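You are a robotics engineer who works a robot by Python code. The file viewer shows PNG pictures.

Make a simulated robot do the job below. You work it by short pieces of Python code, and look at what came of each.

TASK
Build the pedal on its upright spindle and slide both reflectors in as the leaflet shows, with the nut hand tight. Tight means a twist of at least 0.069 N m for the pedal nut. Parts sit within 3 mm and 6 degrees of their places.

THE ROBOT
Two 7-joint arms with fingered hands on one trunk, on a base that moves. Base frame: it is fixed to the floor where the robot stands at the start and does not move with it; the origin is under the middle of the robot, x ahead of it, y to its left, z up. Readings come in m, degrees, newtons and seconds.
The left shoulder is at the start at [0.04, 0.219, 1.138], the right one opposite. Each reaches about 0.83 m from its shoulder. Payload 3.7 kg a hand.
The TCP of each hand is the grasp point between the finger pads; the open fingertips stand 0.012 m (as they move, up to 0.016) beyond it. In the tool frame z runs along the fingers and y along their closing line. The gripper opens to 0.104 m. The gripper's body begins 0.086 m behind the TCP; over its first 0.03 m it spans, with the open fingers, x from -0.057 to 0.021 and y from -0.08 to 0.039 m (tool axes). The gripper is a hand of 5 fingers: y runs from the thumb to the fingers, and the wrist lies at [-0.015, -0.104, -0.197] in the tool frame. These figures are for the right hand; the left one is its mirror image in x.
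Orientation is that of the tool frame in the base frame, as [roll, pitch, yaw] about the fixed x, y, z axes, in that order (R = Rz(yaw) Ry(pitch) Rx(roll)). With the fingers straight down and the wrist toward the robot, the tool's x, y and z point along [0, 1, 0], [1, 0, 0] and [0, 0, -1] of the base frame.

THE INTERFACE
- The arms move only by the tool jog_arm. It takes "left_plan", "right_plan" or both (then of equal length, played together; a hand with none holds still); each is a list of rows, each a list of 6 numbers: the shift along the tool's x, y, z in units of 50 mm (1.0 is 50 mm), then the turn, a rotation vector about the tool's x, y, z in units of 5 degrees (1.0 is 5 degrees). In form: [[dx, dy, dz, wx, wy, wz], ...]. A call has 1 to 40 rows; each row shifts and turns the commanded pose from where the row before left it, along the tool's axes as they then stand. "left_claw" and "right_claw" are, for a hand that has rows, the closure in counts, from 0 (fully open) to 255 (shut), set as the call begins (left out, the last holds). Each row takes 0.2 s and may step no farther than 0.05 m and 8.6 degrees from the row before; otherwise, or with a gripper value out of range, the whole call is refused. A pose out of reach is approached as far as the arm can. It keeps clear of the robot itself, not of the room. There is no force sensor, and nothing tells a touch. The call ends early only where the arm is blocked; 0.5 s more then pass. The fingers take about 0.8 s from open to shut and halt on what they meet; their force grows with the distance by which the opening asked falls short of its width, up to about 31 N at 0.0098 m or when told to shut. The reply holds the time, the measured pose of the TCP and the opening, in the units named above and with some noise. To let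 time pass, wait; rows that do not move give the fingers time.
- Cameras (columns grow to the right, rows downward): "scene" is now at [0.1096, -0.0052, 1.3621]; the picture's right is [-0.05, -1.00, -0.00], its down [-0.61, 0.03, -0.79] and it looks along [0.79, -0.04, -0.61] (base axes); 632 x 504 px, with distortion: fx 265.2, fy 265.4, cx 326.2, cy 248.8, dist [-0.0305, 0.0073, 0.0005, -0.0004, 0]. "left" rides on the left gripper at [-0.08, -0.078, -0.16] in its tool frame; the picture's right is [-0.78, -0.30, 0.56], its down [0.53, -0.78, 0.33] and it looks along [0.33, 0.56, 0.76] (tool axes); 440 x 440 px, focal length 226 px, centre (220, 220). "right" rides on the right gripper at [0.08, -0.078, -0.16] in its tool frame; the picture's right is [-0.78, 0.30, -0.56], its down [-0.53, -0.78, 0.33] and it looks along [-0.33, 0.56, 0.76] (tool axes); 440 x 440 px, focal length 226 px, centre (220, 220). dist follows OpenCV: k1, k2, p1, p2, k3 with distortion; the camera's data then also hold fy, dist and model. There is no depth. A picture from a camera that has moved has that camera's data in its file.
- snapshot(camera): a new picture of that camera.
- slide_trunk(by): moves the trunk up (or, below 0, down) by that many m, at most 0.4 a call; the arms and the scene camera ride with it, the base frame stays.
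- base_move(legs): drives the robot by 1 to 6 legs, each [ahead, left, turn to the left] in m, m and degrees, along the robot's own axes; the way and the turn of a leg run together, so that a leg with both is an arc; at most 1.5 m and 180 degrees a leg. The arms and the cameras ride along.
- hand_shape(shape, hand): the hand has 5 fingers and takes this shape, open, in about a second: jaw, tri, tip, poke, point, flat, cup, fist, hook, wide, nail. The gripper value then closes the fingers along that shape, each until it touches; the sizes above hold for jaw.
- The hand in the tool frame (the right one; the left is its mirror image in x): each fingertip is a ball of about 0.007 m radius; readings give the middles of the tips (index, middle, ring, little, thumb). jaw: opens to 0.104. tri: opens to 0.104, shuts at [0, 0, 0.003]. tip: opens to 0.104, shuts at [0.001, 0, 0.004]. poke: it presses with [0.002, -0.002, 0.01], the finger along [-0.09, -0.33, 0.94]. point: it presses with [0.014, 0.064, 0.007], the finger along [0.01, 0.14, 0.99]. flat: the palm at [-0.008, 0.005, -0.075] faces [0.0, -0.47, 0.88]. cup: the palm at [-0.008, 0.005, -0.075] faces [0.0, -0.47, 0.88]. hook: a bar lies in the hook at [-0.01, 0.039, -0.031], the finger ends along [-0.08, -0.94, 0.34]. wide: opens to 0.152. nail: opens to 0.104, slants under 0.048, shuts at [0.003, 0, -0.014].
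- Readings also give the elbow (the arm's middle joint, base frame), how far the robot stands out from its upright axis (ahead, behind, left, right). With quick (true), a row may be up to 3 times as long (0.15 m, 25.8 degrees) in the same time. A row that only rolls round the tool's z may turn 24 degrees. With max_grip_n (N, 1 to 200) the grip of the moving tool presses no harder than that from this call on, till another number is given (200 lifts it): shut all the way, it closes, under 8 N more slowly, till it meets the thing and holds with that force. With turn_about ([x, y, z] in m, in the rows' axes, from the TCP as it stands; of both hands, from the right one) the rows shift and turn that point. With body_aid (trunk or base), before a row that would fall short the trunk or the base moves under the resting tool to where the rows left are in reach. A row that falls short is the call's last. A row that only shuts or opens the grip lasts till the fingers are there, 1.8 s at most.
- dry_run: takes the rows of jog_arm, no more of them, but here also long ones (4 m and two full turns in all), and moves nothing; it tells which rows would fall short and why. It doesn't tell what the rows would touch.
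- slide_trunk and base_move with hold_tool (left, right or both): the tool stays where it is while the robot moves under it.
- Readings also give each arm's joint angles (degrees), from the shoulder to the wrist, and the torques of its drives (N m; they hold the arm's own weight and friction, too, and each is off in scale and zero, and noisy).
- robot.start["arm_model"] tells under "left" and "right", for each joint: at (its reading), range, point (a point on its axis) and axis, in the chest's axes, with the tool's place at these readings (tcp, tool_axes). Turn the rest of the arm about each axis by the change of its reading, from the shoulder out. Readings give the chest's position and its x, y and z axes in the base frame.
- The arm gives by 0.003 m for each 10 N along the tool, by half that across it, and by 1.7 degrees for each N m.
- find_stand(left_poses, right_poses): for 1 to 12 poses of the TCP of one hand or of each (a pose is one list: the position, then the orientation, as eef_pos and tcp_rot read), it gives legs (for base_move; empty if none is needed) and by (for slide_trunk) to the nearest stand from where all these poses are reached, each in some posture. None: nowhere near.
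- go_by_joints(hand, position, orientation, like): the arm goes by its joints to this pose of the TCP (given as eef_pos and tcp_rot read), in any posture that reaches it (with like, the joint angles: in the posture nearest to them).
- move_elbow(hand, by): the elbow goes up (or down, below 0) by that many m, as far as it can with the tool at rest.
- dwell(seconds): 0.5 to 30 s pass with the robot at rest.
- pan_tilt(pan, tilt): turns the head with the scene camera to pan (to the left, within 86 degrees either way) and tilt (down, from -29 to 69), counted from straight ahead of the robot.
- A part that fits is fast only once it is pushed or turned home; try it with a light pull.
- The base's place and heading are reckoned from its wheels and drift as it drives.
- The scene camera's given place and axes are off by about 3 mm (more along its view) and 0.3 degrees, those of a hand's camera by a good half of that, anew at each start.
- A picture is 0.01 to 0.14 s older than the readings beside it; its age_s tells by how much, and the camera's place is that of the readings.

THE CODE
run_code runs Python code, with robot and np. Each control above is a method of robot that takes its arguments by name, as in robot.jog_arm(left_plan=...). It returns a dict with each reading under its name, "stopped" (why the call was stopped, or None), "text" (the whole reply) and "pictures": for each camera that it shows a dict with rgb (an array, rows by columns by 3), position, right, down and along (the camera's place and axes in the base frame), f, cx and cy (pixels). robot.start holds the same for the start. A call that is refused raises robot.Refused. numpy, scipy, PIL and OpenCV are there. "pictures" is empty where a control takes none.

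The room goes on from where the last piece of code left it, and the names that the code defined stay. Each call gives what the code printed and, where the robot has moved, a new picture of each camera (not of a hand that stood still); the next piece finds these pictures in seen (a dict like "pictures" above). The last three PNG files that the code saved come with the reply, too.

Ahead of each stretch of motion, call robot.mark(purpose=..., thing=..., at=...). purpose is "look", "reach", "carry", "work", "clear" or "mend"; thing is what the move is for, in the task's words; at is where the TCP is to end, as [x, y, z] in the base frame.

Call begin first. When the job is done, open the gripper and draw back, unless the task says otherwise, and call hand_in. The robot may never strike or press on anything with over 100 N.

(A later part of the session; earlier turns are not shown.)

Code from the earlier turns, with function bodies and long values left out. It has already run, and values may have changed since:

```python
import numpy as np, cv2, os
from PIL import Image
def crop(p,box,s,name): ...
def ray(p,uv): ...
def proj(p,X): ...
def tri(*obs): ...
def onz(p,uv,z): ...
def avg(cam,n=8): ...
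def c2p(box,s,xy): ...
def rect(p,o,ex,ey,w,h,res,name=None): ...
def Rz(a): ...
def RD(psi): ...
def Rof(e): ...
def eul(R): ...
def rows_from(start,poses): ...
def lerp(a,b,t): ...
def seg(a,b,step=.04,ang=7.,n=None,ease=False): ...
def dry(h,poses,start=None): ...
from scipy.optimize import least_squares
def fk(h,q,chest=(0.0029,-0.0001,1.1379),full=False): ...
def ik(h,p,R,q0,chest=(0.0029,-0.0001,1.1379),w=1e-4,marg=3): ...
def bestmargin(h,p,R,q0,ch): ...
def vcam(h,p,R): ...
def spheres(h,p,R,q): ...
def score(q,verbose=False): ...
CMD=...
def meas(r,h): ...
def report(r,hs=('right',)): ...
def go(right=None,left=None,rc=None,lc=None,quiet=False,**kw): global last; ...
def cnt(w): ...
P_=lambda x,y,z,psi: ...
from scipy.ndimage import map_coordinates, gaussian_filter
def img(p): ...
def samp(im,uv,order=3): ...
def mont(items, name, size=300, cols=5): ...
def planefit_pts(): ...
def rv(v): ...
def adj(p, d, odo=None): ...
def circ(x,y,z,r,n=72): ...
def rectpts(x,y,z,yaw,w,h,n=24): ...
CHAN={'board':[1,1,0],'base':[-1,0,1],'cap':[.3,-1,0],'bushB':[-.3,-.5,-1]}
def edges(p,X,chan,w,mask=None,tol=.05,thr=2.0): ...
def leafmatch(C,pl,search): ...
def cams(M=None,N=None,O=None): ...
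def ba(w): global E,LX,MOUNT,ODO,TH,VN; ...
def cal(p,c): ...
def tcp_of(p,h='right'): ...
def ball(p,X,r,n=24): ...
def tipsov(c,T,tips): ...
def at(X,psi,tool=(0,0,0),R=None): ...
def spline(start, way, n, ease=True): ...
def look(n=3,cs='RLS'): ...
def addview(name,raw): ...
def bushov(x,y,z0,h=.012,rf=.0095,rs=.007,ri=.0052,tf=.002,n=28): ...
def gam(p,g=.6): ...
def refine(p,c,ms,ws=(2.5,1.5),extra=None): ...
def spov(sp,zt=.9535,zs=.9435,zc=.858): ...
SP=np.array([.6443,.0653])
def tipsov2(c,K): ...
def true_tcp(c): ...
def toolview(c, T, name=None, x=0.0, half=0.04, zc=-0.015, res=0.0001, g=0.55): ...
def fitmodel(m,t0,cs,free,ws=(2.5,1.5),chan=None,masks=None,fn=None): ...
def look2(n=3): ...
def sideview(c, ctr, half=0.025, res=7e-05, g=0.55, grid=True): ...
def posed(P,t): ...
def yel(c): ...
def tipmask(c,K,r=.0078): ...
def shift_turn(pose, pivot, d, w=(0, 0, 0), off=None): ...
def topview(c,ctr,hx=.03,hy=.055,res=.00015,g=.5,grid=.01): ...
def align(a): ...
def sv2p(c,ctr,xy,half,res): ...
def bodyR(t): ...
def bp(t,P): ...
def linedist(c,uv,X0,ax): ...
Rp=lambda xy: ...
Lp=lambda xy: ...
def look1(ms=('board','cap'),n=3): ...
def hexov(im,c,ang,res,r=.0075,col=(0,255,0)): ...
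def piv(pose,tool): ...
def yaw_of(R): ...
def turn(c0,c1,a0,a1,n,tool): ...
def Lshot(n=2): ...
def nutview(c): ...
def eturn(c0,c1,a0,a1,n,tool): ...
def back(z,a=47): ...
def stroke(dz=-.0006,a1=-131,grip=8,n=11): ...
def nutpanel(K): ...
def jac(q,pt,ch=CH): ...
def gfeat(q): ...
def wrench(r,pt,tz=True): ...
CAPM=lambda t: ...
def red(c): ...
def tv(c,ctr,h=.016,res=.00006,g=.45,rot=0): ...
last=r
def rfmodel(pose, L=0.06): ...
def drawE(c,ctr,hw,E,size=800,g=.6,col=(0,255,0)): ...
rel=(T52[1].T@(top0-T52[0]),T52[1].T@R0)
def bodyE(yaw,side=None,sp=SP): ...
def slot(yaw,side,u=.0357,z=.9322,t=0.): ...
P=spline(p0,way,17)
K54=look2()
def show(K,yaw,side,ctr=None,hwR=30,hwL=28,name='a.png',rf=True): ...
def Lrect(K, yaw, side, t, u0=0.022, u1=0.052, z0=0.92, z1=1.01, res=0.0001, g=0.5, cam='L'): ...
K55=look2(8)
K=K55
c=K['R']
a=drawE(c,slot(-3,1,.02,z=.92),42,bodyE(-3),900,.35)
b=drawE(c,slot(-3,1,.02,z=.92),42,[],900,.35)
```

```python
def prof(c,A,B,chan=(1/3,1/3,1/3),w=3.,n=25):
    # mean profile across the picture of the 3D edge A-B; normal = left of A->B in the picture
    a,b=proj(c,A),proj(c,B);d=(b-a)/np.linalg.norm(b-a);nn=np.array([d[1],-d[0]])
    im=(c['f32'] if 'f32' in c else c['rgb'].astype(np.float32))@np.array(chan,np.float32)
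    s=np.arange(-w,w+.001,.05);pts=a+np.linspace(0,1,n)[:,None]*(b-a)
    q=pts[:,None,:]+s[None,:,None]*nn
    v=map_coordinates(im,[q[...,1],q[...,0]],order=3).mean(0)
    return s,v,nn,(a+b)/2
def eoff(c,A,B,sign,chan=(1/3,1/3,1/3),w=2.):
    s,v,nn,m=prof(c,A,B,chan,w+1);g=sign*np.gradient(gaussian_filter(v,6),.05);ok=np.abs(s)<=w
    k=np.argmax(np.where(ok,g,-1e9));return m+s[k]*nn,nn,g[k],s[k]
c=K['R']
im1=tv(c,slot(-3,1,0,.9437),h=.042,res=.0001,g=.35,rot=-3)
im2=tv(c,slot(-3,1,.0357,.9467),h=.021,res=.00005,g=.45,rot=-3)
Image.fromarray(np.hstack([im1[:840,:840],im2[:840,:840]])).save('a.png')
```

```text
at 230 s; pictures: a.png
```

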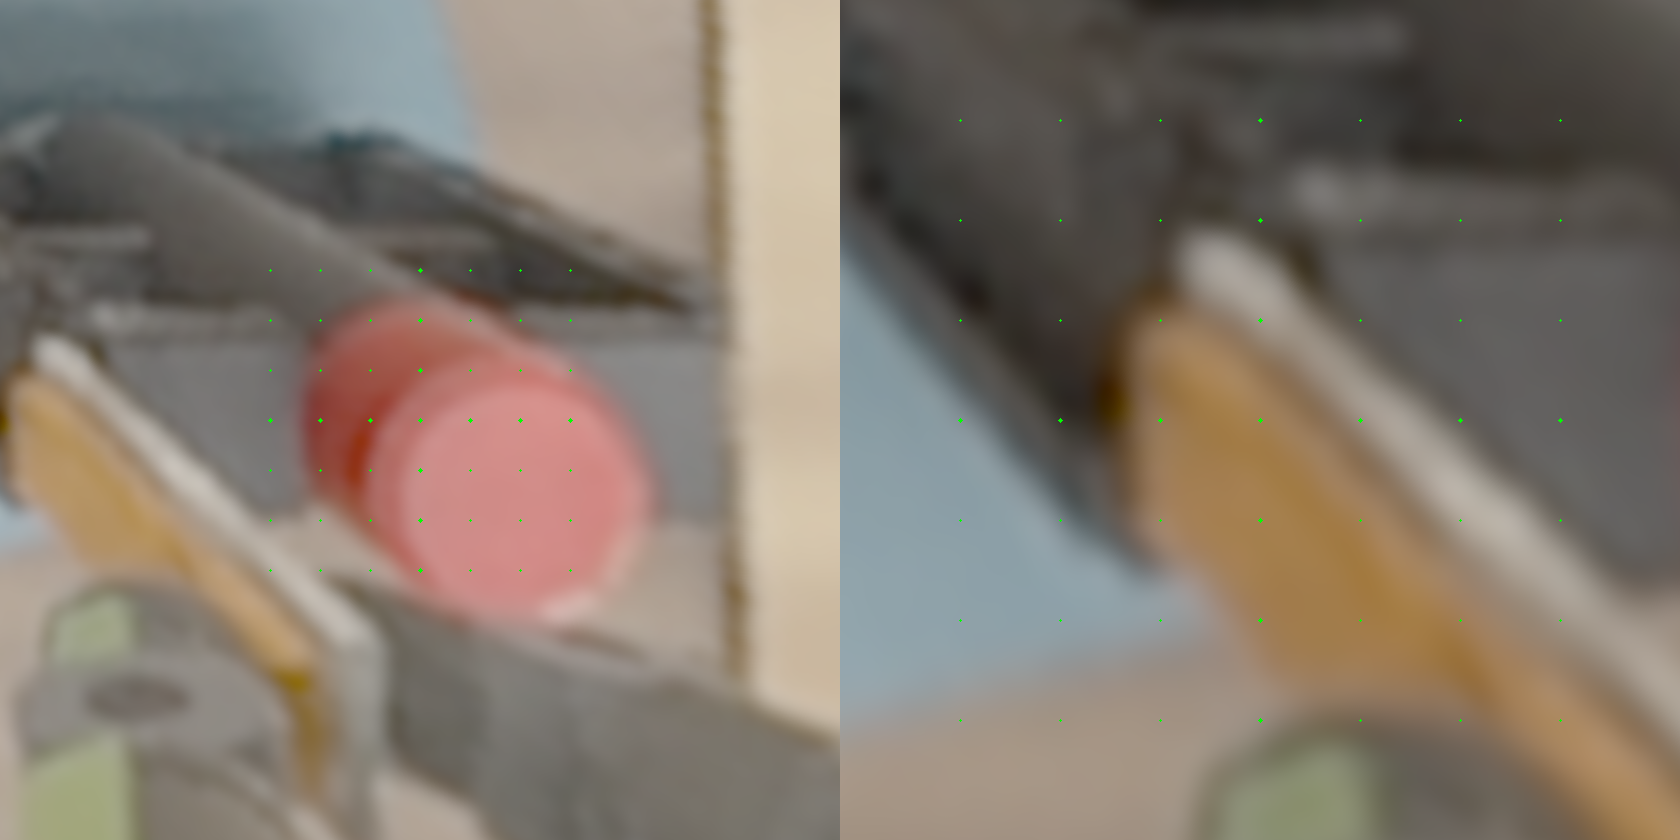

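```python
def rfR(v): return Rz(v[5])@rv([np.radians(v[3]),np.radians(v[4]),0])   # v: bottom centre xyz, tilt about x, tilt about y, yaw (deg), plate thickness, lens thickness, lens half width, length
def rfpt(v,x,y,z):
    # x: +-1 plate edge, +-2 lens edge ; y: 0 back, 1 plate front, 2 lens front ; z from the bottom (or 'T' top)
    X={1:.008,-1:-.008,2:v[8],-2:-v[8]}.get(x,x);Y=[-v[6]/2,v[6]/2,v[6]/2+v[7]][y];Z=v[9] if z=='T' else z
    return v[:3]+rfR(v)@np.array([X,Y,Z])
GREY=(1/3,1/3,1/3);ORG=(1,0,-1)
def rfedges():
    E=[]
    for z0,z1 in ((.003,.015),(.015,.028),(.028,.041)):
        E.append(('L',(-1,0,z0),(-1,0,z1),GREY,'in'));E.append(('L',(-1,1,z0),(-1,1,z1),(0,0,1),'in'));E.append(('L',(2,2,z0),(2,2,z1),ORG,'in'))
    for z0,z1 in ((.004,.016),(.016,.03)):
        E.append(('R',(1,0,z0),(1,0,z1),GREY,'in'))
    E.append(('R',(1,0,.05),(1,0,.058),GREY,'in'))
    E.append(('R',(.006,0,'T'),(.002,0,'T'),GREY,'in'));E.append(('R',(-.003,0,'T'),(-.007,0,'T'),GREY,'out'))
    E.append(('R',(.0045,2,.002),(0.,2,.002),ORG,'in'));E.append(('R',(0.,2,.002),(-.0045,2,.002),ORG,'in'))
    E.append(('R',(-2,2,.005),(-2,2,.02),ORG,'in'))
    return E
def rffit(K,v0,E,prior,it=3,pr=True):
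    v=np.array(v0,float)
    for i in range(it):
        obs=[]
        for cam,a,b,ch,sg in E:
            c=K[cam];A,B=rfpt(v,*a),rfpt(v,*b);s,vv,nn,m=prof(c,A,B)
            inner=rfpt(v,0.,1,.03) if not(a[1]==1) else rfpt(v,a[0],0,.03)
            if cam=='L' and a[1]==0: inner=rfpt(v,-1,1,.03)
            sign=np.sign((proj(c,inner)-m)@nn)*(1 if sg=='in' else -1)
            q,nn,gr,off=eoff(c,A,B,sign,ch,2.5 if i==0 else 1.2);obs.append((c,a,b,q,nn,gr))
        def f(v): return np.r_[[((proj(c,rfpt(v,*a))+proj(c,rfpt(v,*b)))/2-q)@nn/.2 for c,a,b,q,nn,gr in obs],(v-v0)/prior]
        s=least_squares(f,v,x_scale=prior);v=s.x
    sd=np.sqrt(np.diag(np.linalg.inv(s.jac.T@s.jac)))
    if pr: print('res',(s.fun[:len(obs)]*.2).round(2),'\ngrad',np.round([o[5] for o in obs]),'\nv',v.round(5),'\nsd',sd.round(5))
    return v
np.set_printoptions(precision=5,suppress=True)
v0=np.r_[slot(-3,1,.0372,.9467,.001),-1,0,-3,.0027,.0033,.0055,.060]
PRI=np.array([.002,.002,.0003,3,3,5,.0004,.0005,.0004,.0003])
v55=rffit(K55,v0,rfedges(),PRI)
print('t,u',Rz(3)@(v55[:3]-[SP[0],SP[1],0]))
def rfE(v):
    E=[]
    for xs,ys,zs in (((-1,1),(0,1),(0,v[9])),((-2,2),(1,2),(.002,v[9]-.002))):
        V=[rfpt(v,a,b,d) for a in xs for b in ys for d in zs]
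        E+=[(V[i],V[j]) for i in range(8) for j in range(i) if bin(i^j).count('1')==1]
    return E
Image.fromarray(np.hstack([drawE(K['R'],slot(-3,1,z=.975),30,rfE(v55),900,.5),drawE(K['L'],slot(-3,1,z=.975),38,rfE(v55),900,.5)])).save('a.png')
```

```text
res [ 0.09  0.03  0.05  0.15 -0.    0.01  0.06  0.06  0.12  0.15  0.1  -0.06
 -0.16  0.43  0.1   0.35 -0.18] 
grad [69. 74. 32. 75. 86. 32. 73. 86. 36. 36. 42. 42. 24. 22. 19. 22. 22.] 
v [ 0.64646  0.1022   0.94608 -1.1973  -0.32077 -0.99855  0.00254  0.00374
  0.00508  0.05969] 
sd [0.00036 0.00018 0.00023 0.22755 0.47937 0.88606 0.00012 0.0002  0.00033
 0.00027]
t,u [0.00023 0.03696 0.94608]
at 230 s; pictures: a.png
```

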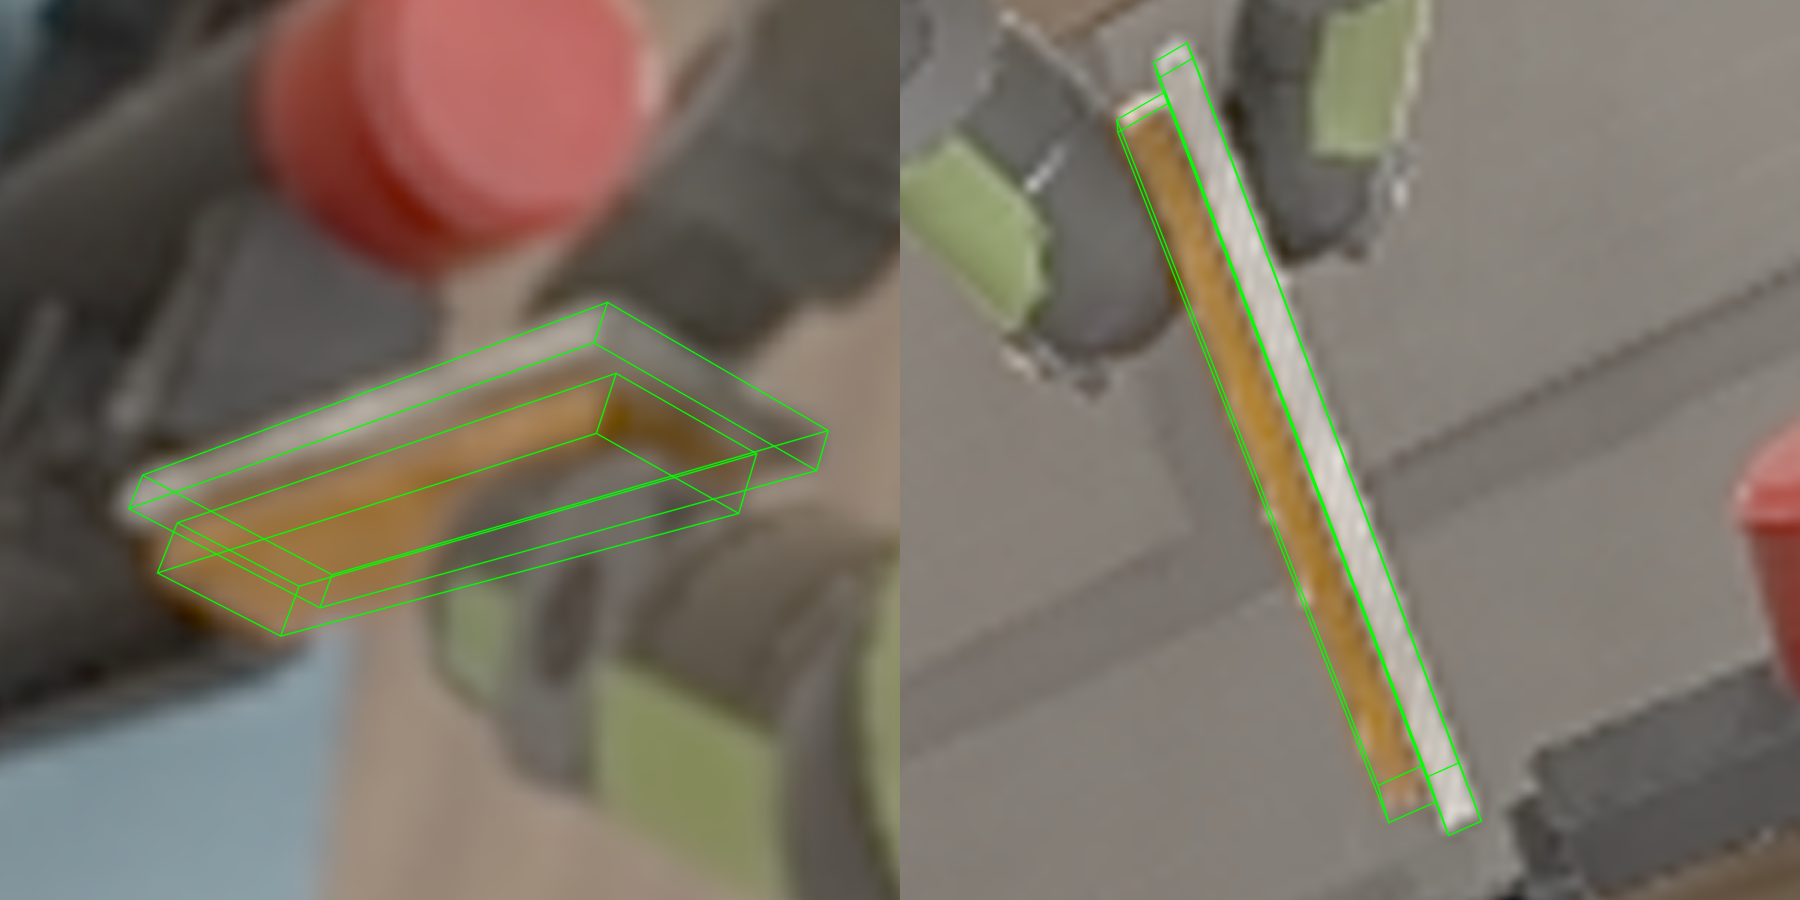

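```python
robot.mark(purpose='work',thing='left reflector',at=[0.645,0.102,0.963])
def corner(v,sx): return v[:3]+rfR(v)@np.array([sx*.008,0,0])
def loc(X,yaw,side=1):
    q=Rz(-yaw)@(np.array(X)-[SP[0],SP[1],0]);return np.array([q[0]*1000,side*q[1]*1000,q[2]*1000]).round(2)
cn=corner(v55,-1);print(loc(cn,-3))
off=K55['T'][0]-CMD['right'][0];p0=CMD['right']
Z=Rz(-3)
P=[shift_turn(p0,cn,Z@np.array(d)/1000,w,off) for d,w in [((0.1,-.2,-1.2),(.2,-2,0)),((.2,-.5,-3.5),(.5,-4.8,0)),((.3,-.9,-6.5),(.7,-6.6,0)),((.3,-1.4,-9),(.7,-7,0)),((.3,-1.7,-10.5),(.7,-7,0))]]
r=go(right=P)
def track(vprev,Kprev,K):
    # reflector pose carried along with the hand
    Ta,Tb=Kprev['T'],K['T'];Q=Tb[1]@Ta[1].T;v=vprev.copy();v[:3]=Tb[0]+Q@(vprev[:3]-Ta[0]);R=Q@rfR(vprev)
    s=least_squares(lambda a:(rfR(np.r_[0,0,0,a])-R).ravel(),vprev[3:6]);v[3:6]=s.x;return v
def show2(K,v,yaw,side,name='a.png',z=.94,hR=24,hL=22):
    E=bodyE(yaw,side)+rfE(v);ctr=slot(yaw,side,z=z)
    Image.fromarray(np.vstack([np.hstack([drawE(K[k],ctr,h,E,750,.42),drawE(K[k],ctr,h,[],750,.42)]) for k,h in (('R',hR),('L',hL))])).save(name)
K56=look2(5);vp=track(v55,K55,K56);print('pred',vp,loc(corner(vp,-1),-3))
show2(K56,vp,-3.5,1)
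Image.fromarray(Lrect(K56,-3,1,-.008,z0=.915,z1=1.0,res=.00007)).save('b.png')
```

```text
[ -7.77  36.68 946.03]
right t 231.9 pos [0.64   0.1018 0.9893] err mm [-0.7  0.2  1.5] rot err [-0.16  0.16 -0.16] w 0.0022 q [105.9, -5.3, -105.0, 62.6, -88.3, 114.2, -23.4] tau [18.03, 2.54, 3.85, -0.2, -0.53, 0.55, -0.1]
tcp [0.64029 0.10189 0.98763] minus cmd mm [-0.4  0.3 -0.1] rot [-0.11  0.2  -0.17]
refine R [-0.77 -0.14 -0.53] [ 0.   -0.07  0.02] 32
refine L [ 0.34  0.59 -0.14] [-0.03  0.02  0.02] 35
true tcp [0.64136 0.10231 0.98766] [ 0.7  0.7 -0.1]
pred [ 0.64745  0.09956  0.93427 -0.63999 -7.41974 -1.13239  0.00254  0.00374
  0.00508  0.05969] [ -6.57  34.12 933.24]
at 232 s; pictures: scene, right, a.png, b.png
```

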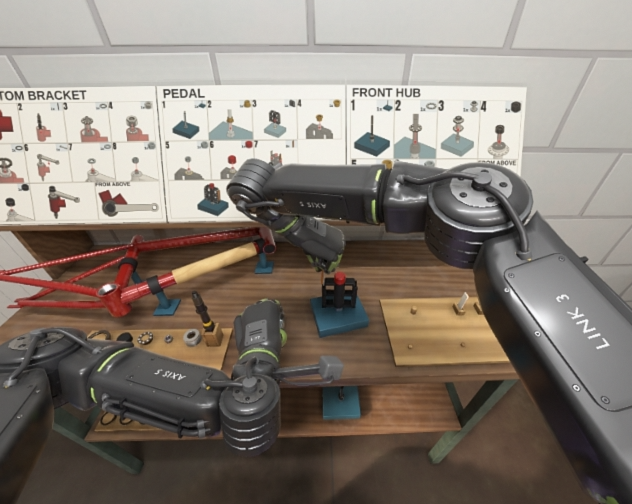

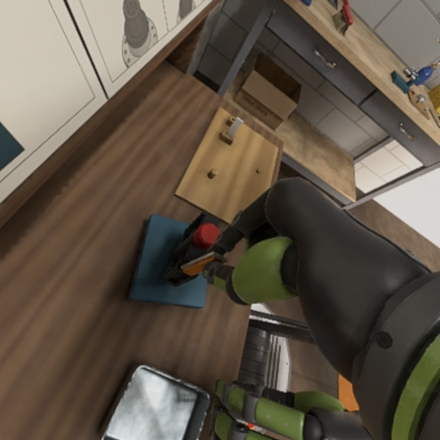

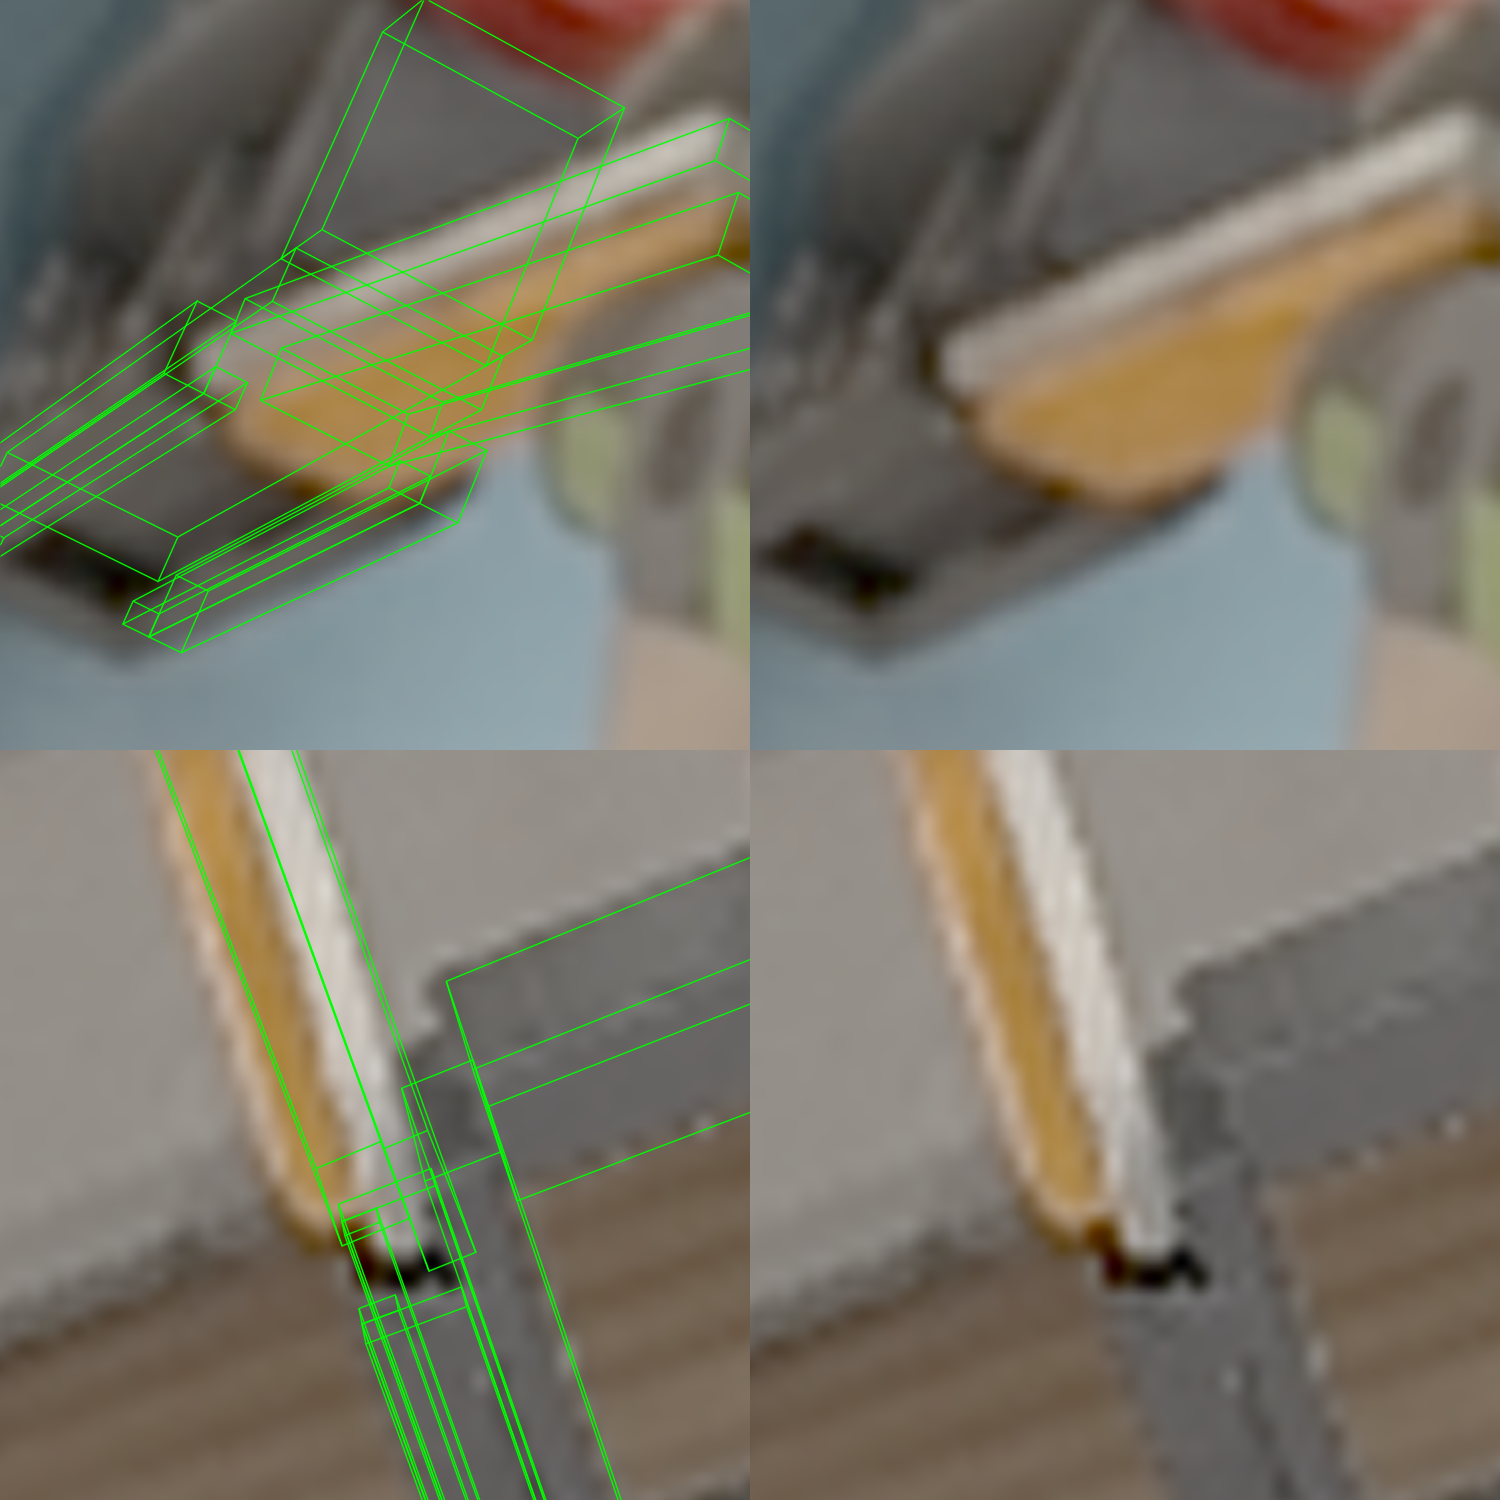

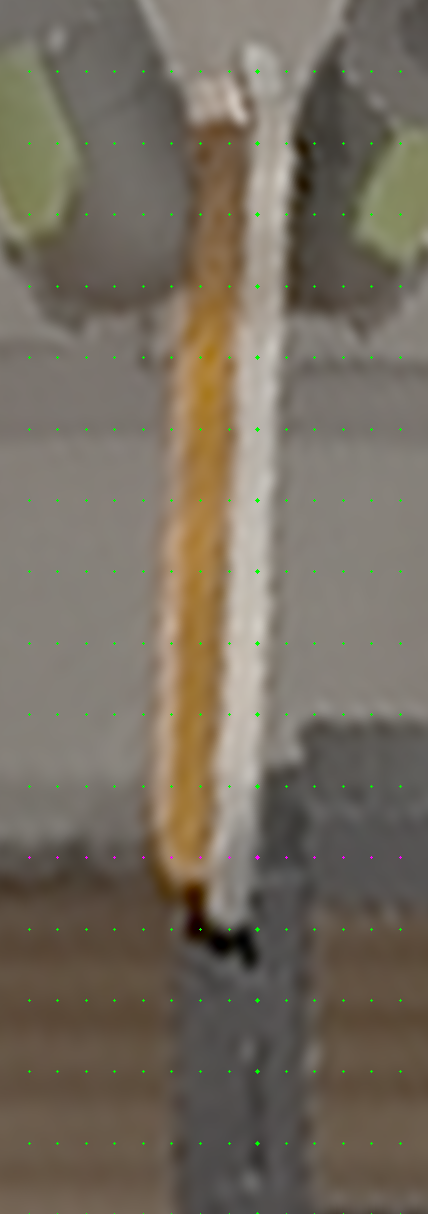

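```python
K=K56
v0=vp.copy();v0[:3]=slot(-3,1,.0368,.9355,.002);v0[3]=3;v0[5]=3
PRI2=np.array([.003,.003,.001,4,4,6,.00005,.00005,.00005,.0001])
v56=rffit(K,v0,rfedges(),PRI2,it=4)
print('corners',loc(corner(v56,-1),-3),loc(corner(v56,1),-3));print(last['right_fingertips'],wrench(last,K['T'][0],False))
Image.fromarray(np.hstack([drawE(K['R'],slot(-3,1,z=.965),32,rfE(v56),900,.5),drawE(K['L'],slot(-3,1,z=.965),38,rfE(v56),900,.5)])).save('a.png')
c=K['R']
im1=tv(c,slot(-3,1,0,.9437),h=.042,res=.0001,g=.35,rot=-3)
im2=tv(c,slot(-3,1,.0357,.9335),h=.021,res=.00005,g=.4,rot=-3)
Image.fromarray(np.hstack([im1[:840,:840],im2[:840,:840]])).save('b.png')
```

```text
res [ 0.14 -0.16  0.15  0.24 -0.01 -0.1  -0.01 -0.06  0.1  -0.08 -0.08  0.01
  0.04  0.04  0.14  0.09  0.17] 
grad [42. 50. 27. 64. 75. 28. 59. 68. 30. 32. 42. 52. 21. 16. 21. 23. 28.] 
v [ 0.64801  0.10188  0.93222  2.87898 -8.05323  0.23582  0.00257  0.00376
  0.00508  0.05968] 
sd [0.00026 0.0001  0.00027 0.2019  0.43638 0.54638 0.00005 0.00005 0.00005
 0.0001 ]
corners [ -6.12  36.31 931.1 ] [  9.7   37.14 933.34]
[[0.0018, 0.0088, 0.0039], [-0.008, -0.0024, -0.059], [-0.0251, -0.0035, -0.0652], [-0.0372, -0.0056, -0.0707], [-0.0006, -0.0073, 0.0035]] (array([ 0.7111 , -0.30936, -0.71502]), array([0.39472, 0.54475, 0.93542]))
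at 232 s; pictures: a.png, b.png
```

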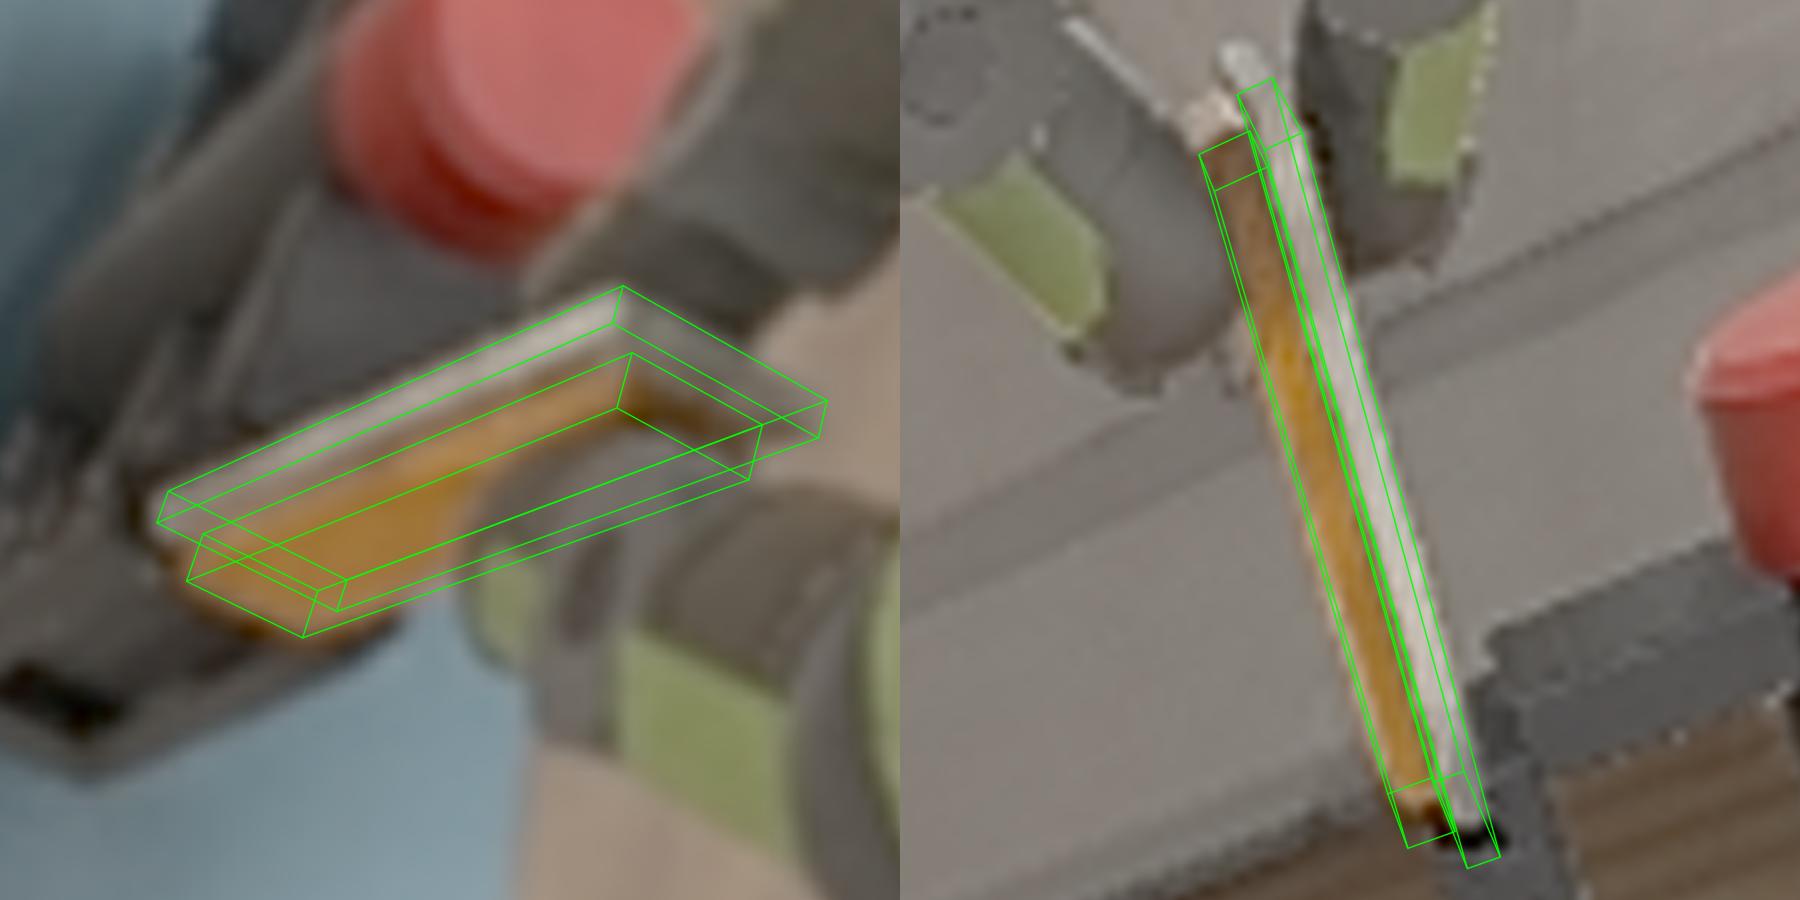

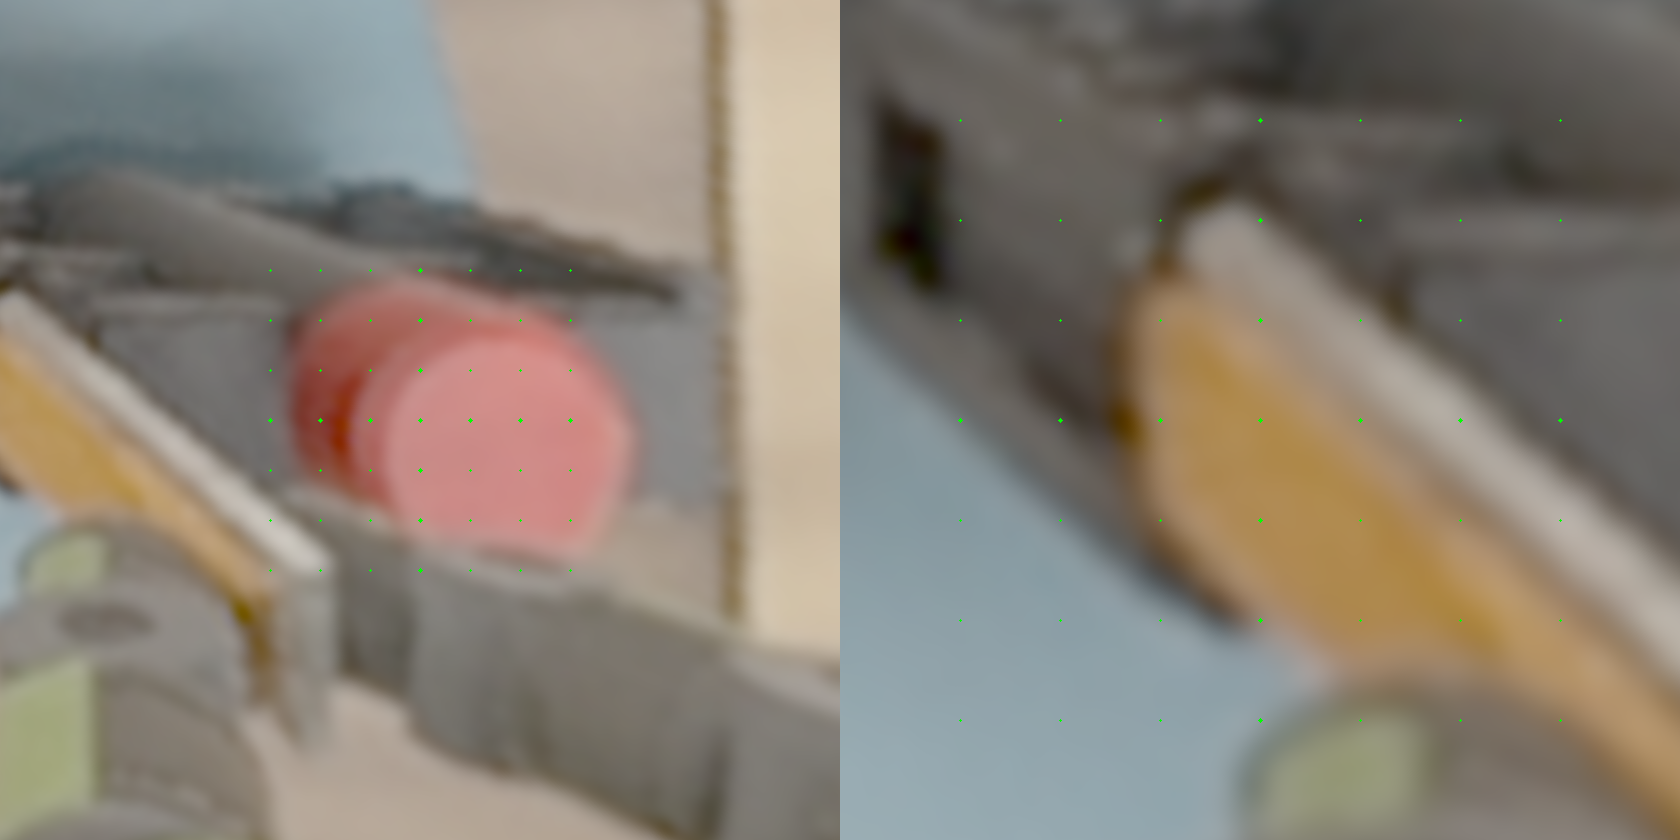

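```python
p0=CMD['right'];off=np.array([-.0003,-.0003,.0015]);cn=slot(-3,1,.036,.9342,-.006)
P=[shift_turn(p0,cn,Z@np.array(d)/1000,w,off) for d,w in [((-1,0,-.6),(0,0,0)),((-1.8,0,-1.3),(0,0,0)),((-2.6,0,-2.0),(0,0,0)),((-3.2,.1,-2.7),(0,0,0)),((-3.4,.3,-3.8),(0,.6,0)),((-3.4,.5,-5.2),(0,1.5,0))]]
r=go(right=P);print(r['right_fingertips'][0],r['right_fingertips'][4],wrench(r,CMD['right'][0],False)[0])
K57=look2(5);K=K57
def views(K,yaw,side,name='b.png',zz=.9335):
    c=K['R']
    im1=tv(c,slot(yaw,1,0,.9437),h=.042,res=.0001,g=.35,rot=yaw)
    im2=tv(c,slot(yaw,side,.0357,zz),h=.021,res=.00005,g=.4,rot=yaw)
    im3=Lrect(K,yaw,side,-.008,z0=.911,z1=.9951,res=.0001)
    Image.fromarray(np.hstack([im3[:840],im1[:840,:840],im2[:840,:840]])).save(name)
views(K,-3,1)
ctr=slot(-3,1,z=.94)
Image.fromarray(np.hstack([drawE(K['R'],ctr,28,[],900,.42),drawE(K['L'],ctr,25,[],900,.42)])).save('a.png')
```

```text
right t 233.6 pos [0.6385 0.1044 0.9851] err mm [-0.2  2.2  2.5] rot err [-0.19  0.07 -0.06] w 0.0022 q [105.3, -6.0, -105.1, 61.1, -87.9, 114.6, -24.4] tau [16.91, 1.58, 3.8, 0.6, -0.34, 0.15, -0.06]
[0.0018, 0.0088, 0.0039] [0.0008, -0.0086, 0.0032] [ 1.00015  0.81252 -2.89754]
tcp [0.63854 0.10344 0.98326] minus cmd mm [-0.2  1.2  0.7] rot [-0.16  0.05 -0.07]
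refine R [-0.93 -0.22 -0.6 ] [ 0.01 -0.08  0.02] 35
refine L [ 0.28  0.55 -0.15] [-0.03  0.02  0.02] 33
true tcp [0.63984 0.10387 0.98325] [1.1 1.6 0.7]
at 234 s; pictures: scene, right, b.png, a.png
```

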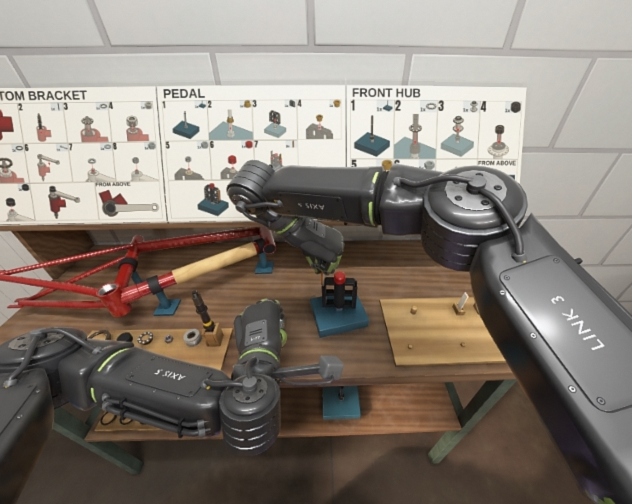

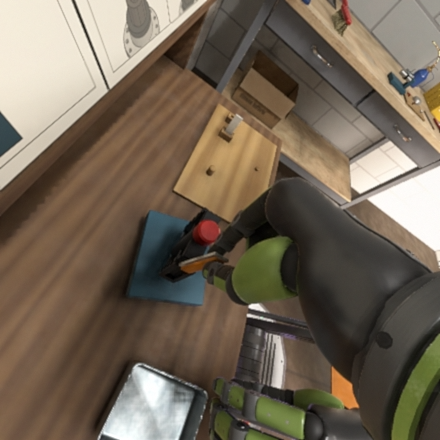

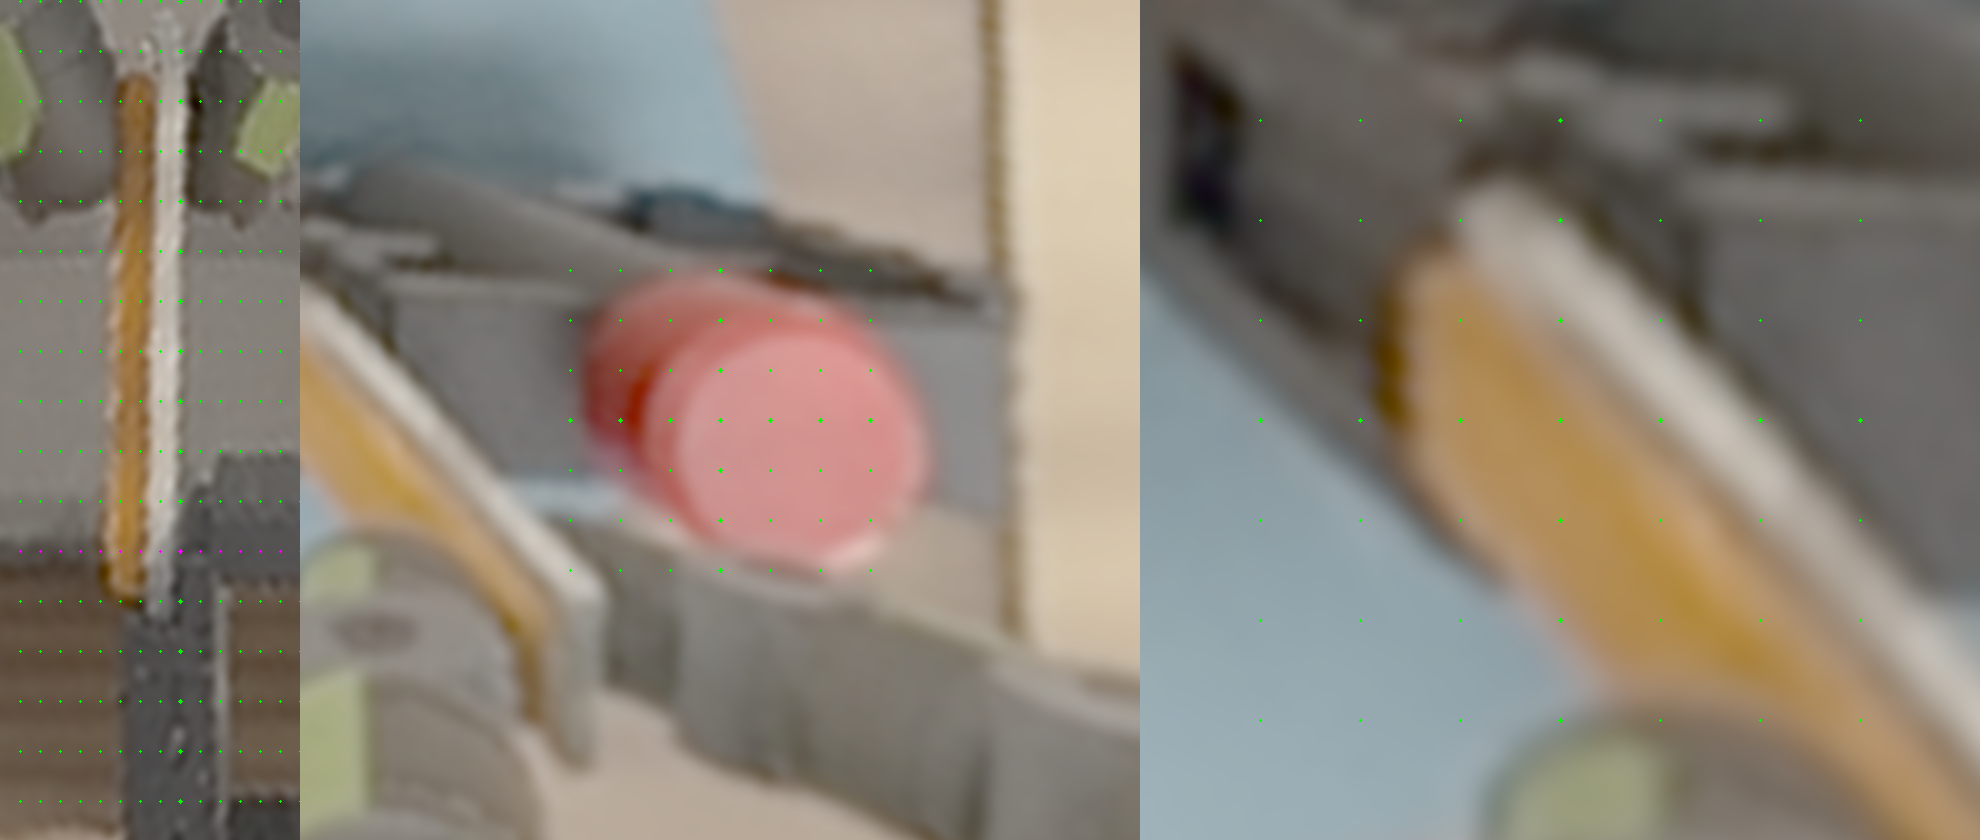

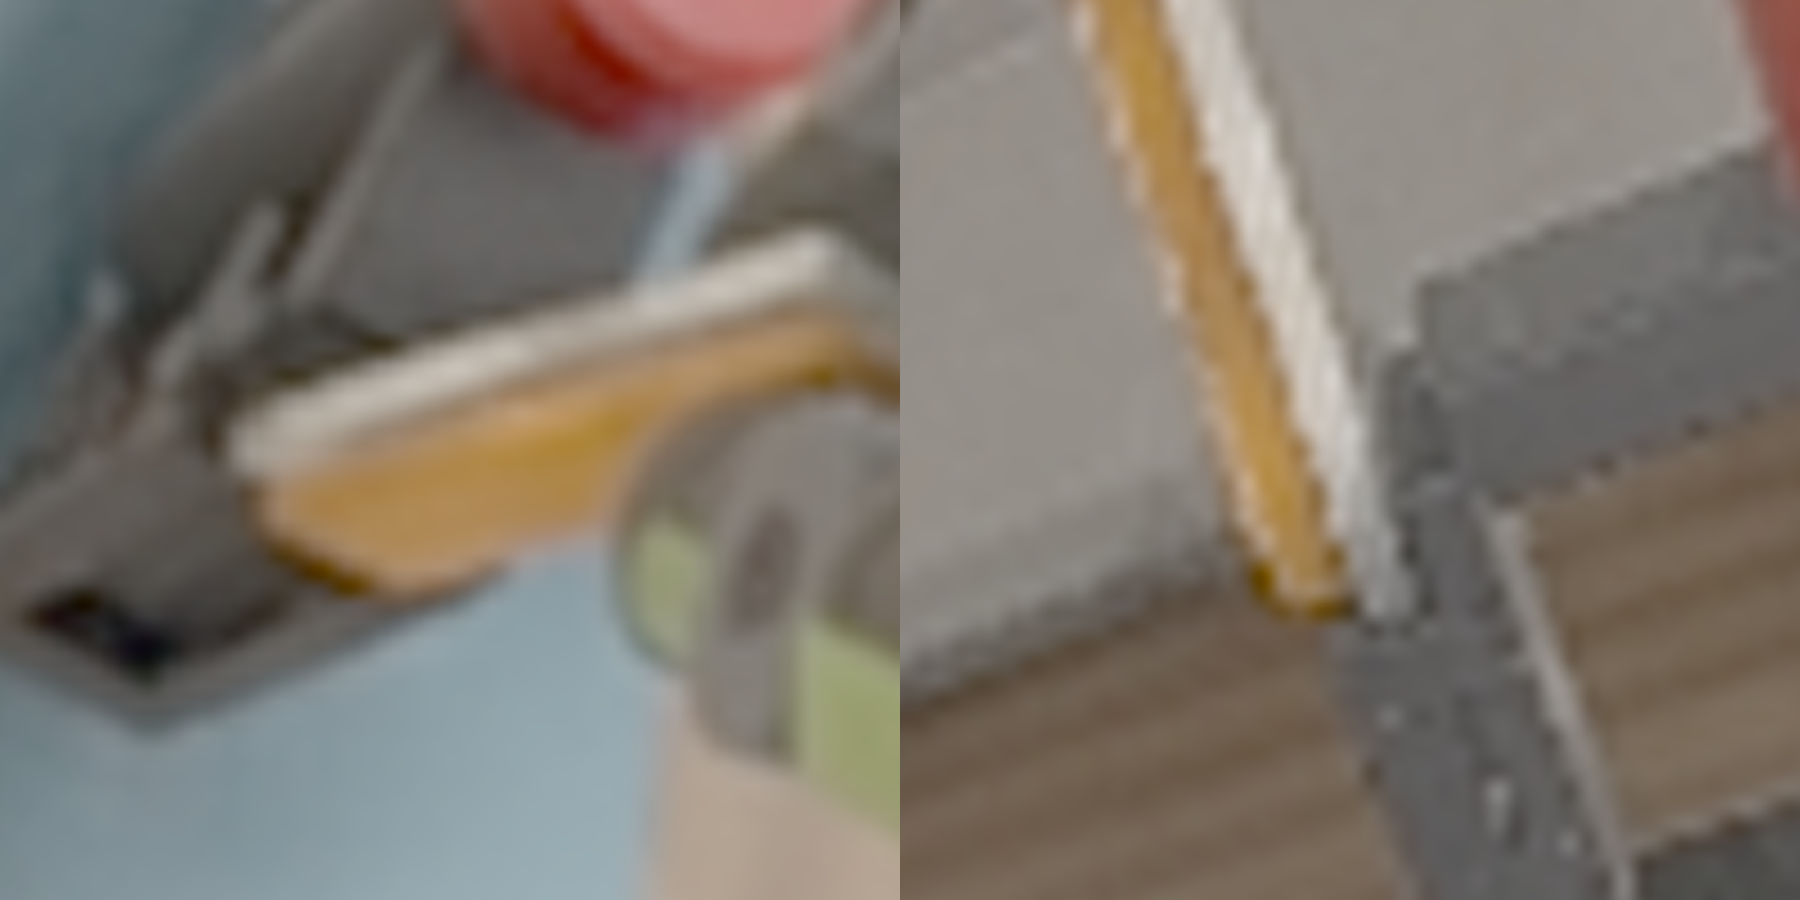

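```python
def circ(z,r,n=72): a=np.arange(n)*2*np.pi/n;return np.c_[SP[0]+r*np.cos(a),SP[1]+r*np.sin(a),np.full(n,z)]
def circE(z,r): X=circ(z,r,36);return list(zip(X,np.roll(X,1,0)))
def regR(K,yaw0,side=1,extra=True):
    # shift the right camera sideways so that the red cap's outline fits; then the body's heading from the top bars
    c=cal(K['Rraw'],'R');X=np.vstack([circ(.9437,.0125),circ(.959,.0125),circ(.9607,.011)]);d=np.zeros(3)
    def sh(d): q=dict(c);q['position']=c['position']+d;return q
    dz=last['right_eef_pos'][2]-tcp_of(K['Rraw'])[0][2] if 'right_eef_pos' in last else 0
    for w in (3,1.5):
        e=edges(sh(d),X,(1,-1,0),w,None,thr=6)
        def f(d):
            v=((proj(sh(d),X[e[:,0].astype(int)])-e[:,1:3])*e[:,3:5]).sum(1);return np.r_[np.sign(v)*np.sqrt(np.log1p((v/.3)**2)),(d-[0,0,dz/2])/.001]
        d=least_squares(f,d,x_scale=1e-3).x
    print('R shift mm',(d*1000).round(2),len(e),'dz',dz)
    return sh(d)
print([k for k in last if k.startswith('right')])
for KK in (K55,K56,K57):
    KK['R2']=regR(KK,-3);print((KK['R2']['position']-KK['R']['position'])*1000)
ims=[]
for KK,y in ((K55,-3.5),(K56,-3.5),(K57,-6)):
    ims.append(np.vstack([drawE(KK['R2'],slot(-3,1,.018,z=.935),40,E,660,.4) for E in (bodyE(y)+circE(.9437,.0125)+circE(.9607,.011),[])]))
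Image.fromarray(np.hstack(ims)).save('a.png')
```

```text
['right_eef_pos', 'right_tcp_rot', 'right_gripper_width', 'right_shape', 'right_fingertips', 'right_joint angles', 'right_joint torques', 'right_elbow', "right joints allow a turn about the tool's z of"]
R shift mm [ 0.07 -0.1  -1.24] 76 dz -0.014850086886120772
[ 0.25782 -0.39161 -1.08965]
R shift mm [0.23 0.35 2.06] 61 dz -0.0025335323115256436
[-0.6276  -0.01934  1.9381 ]
R shift mm [0.15 0.56 3.44] 72 dz 0.001840365077174111
[-0.90662  0.18353  3.33312]
at 234 s; pictures: a.png
```

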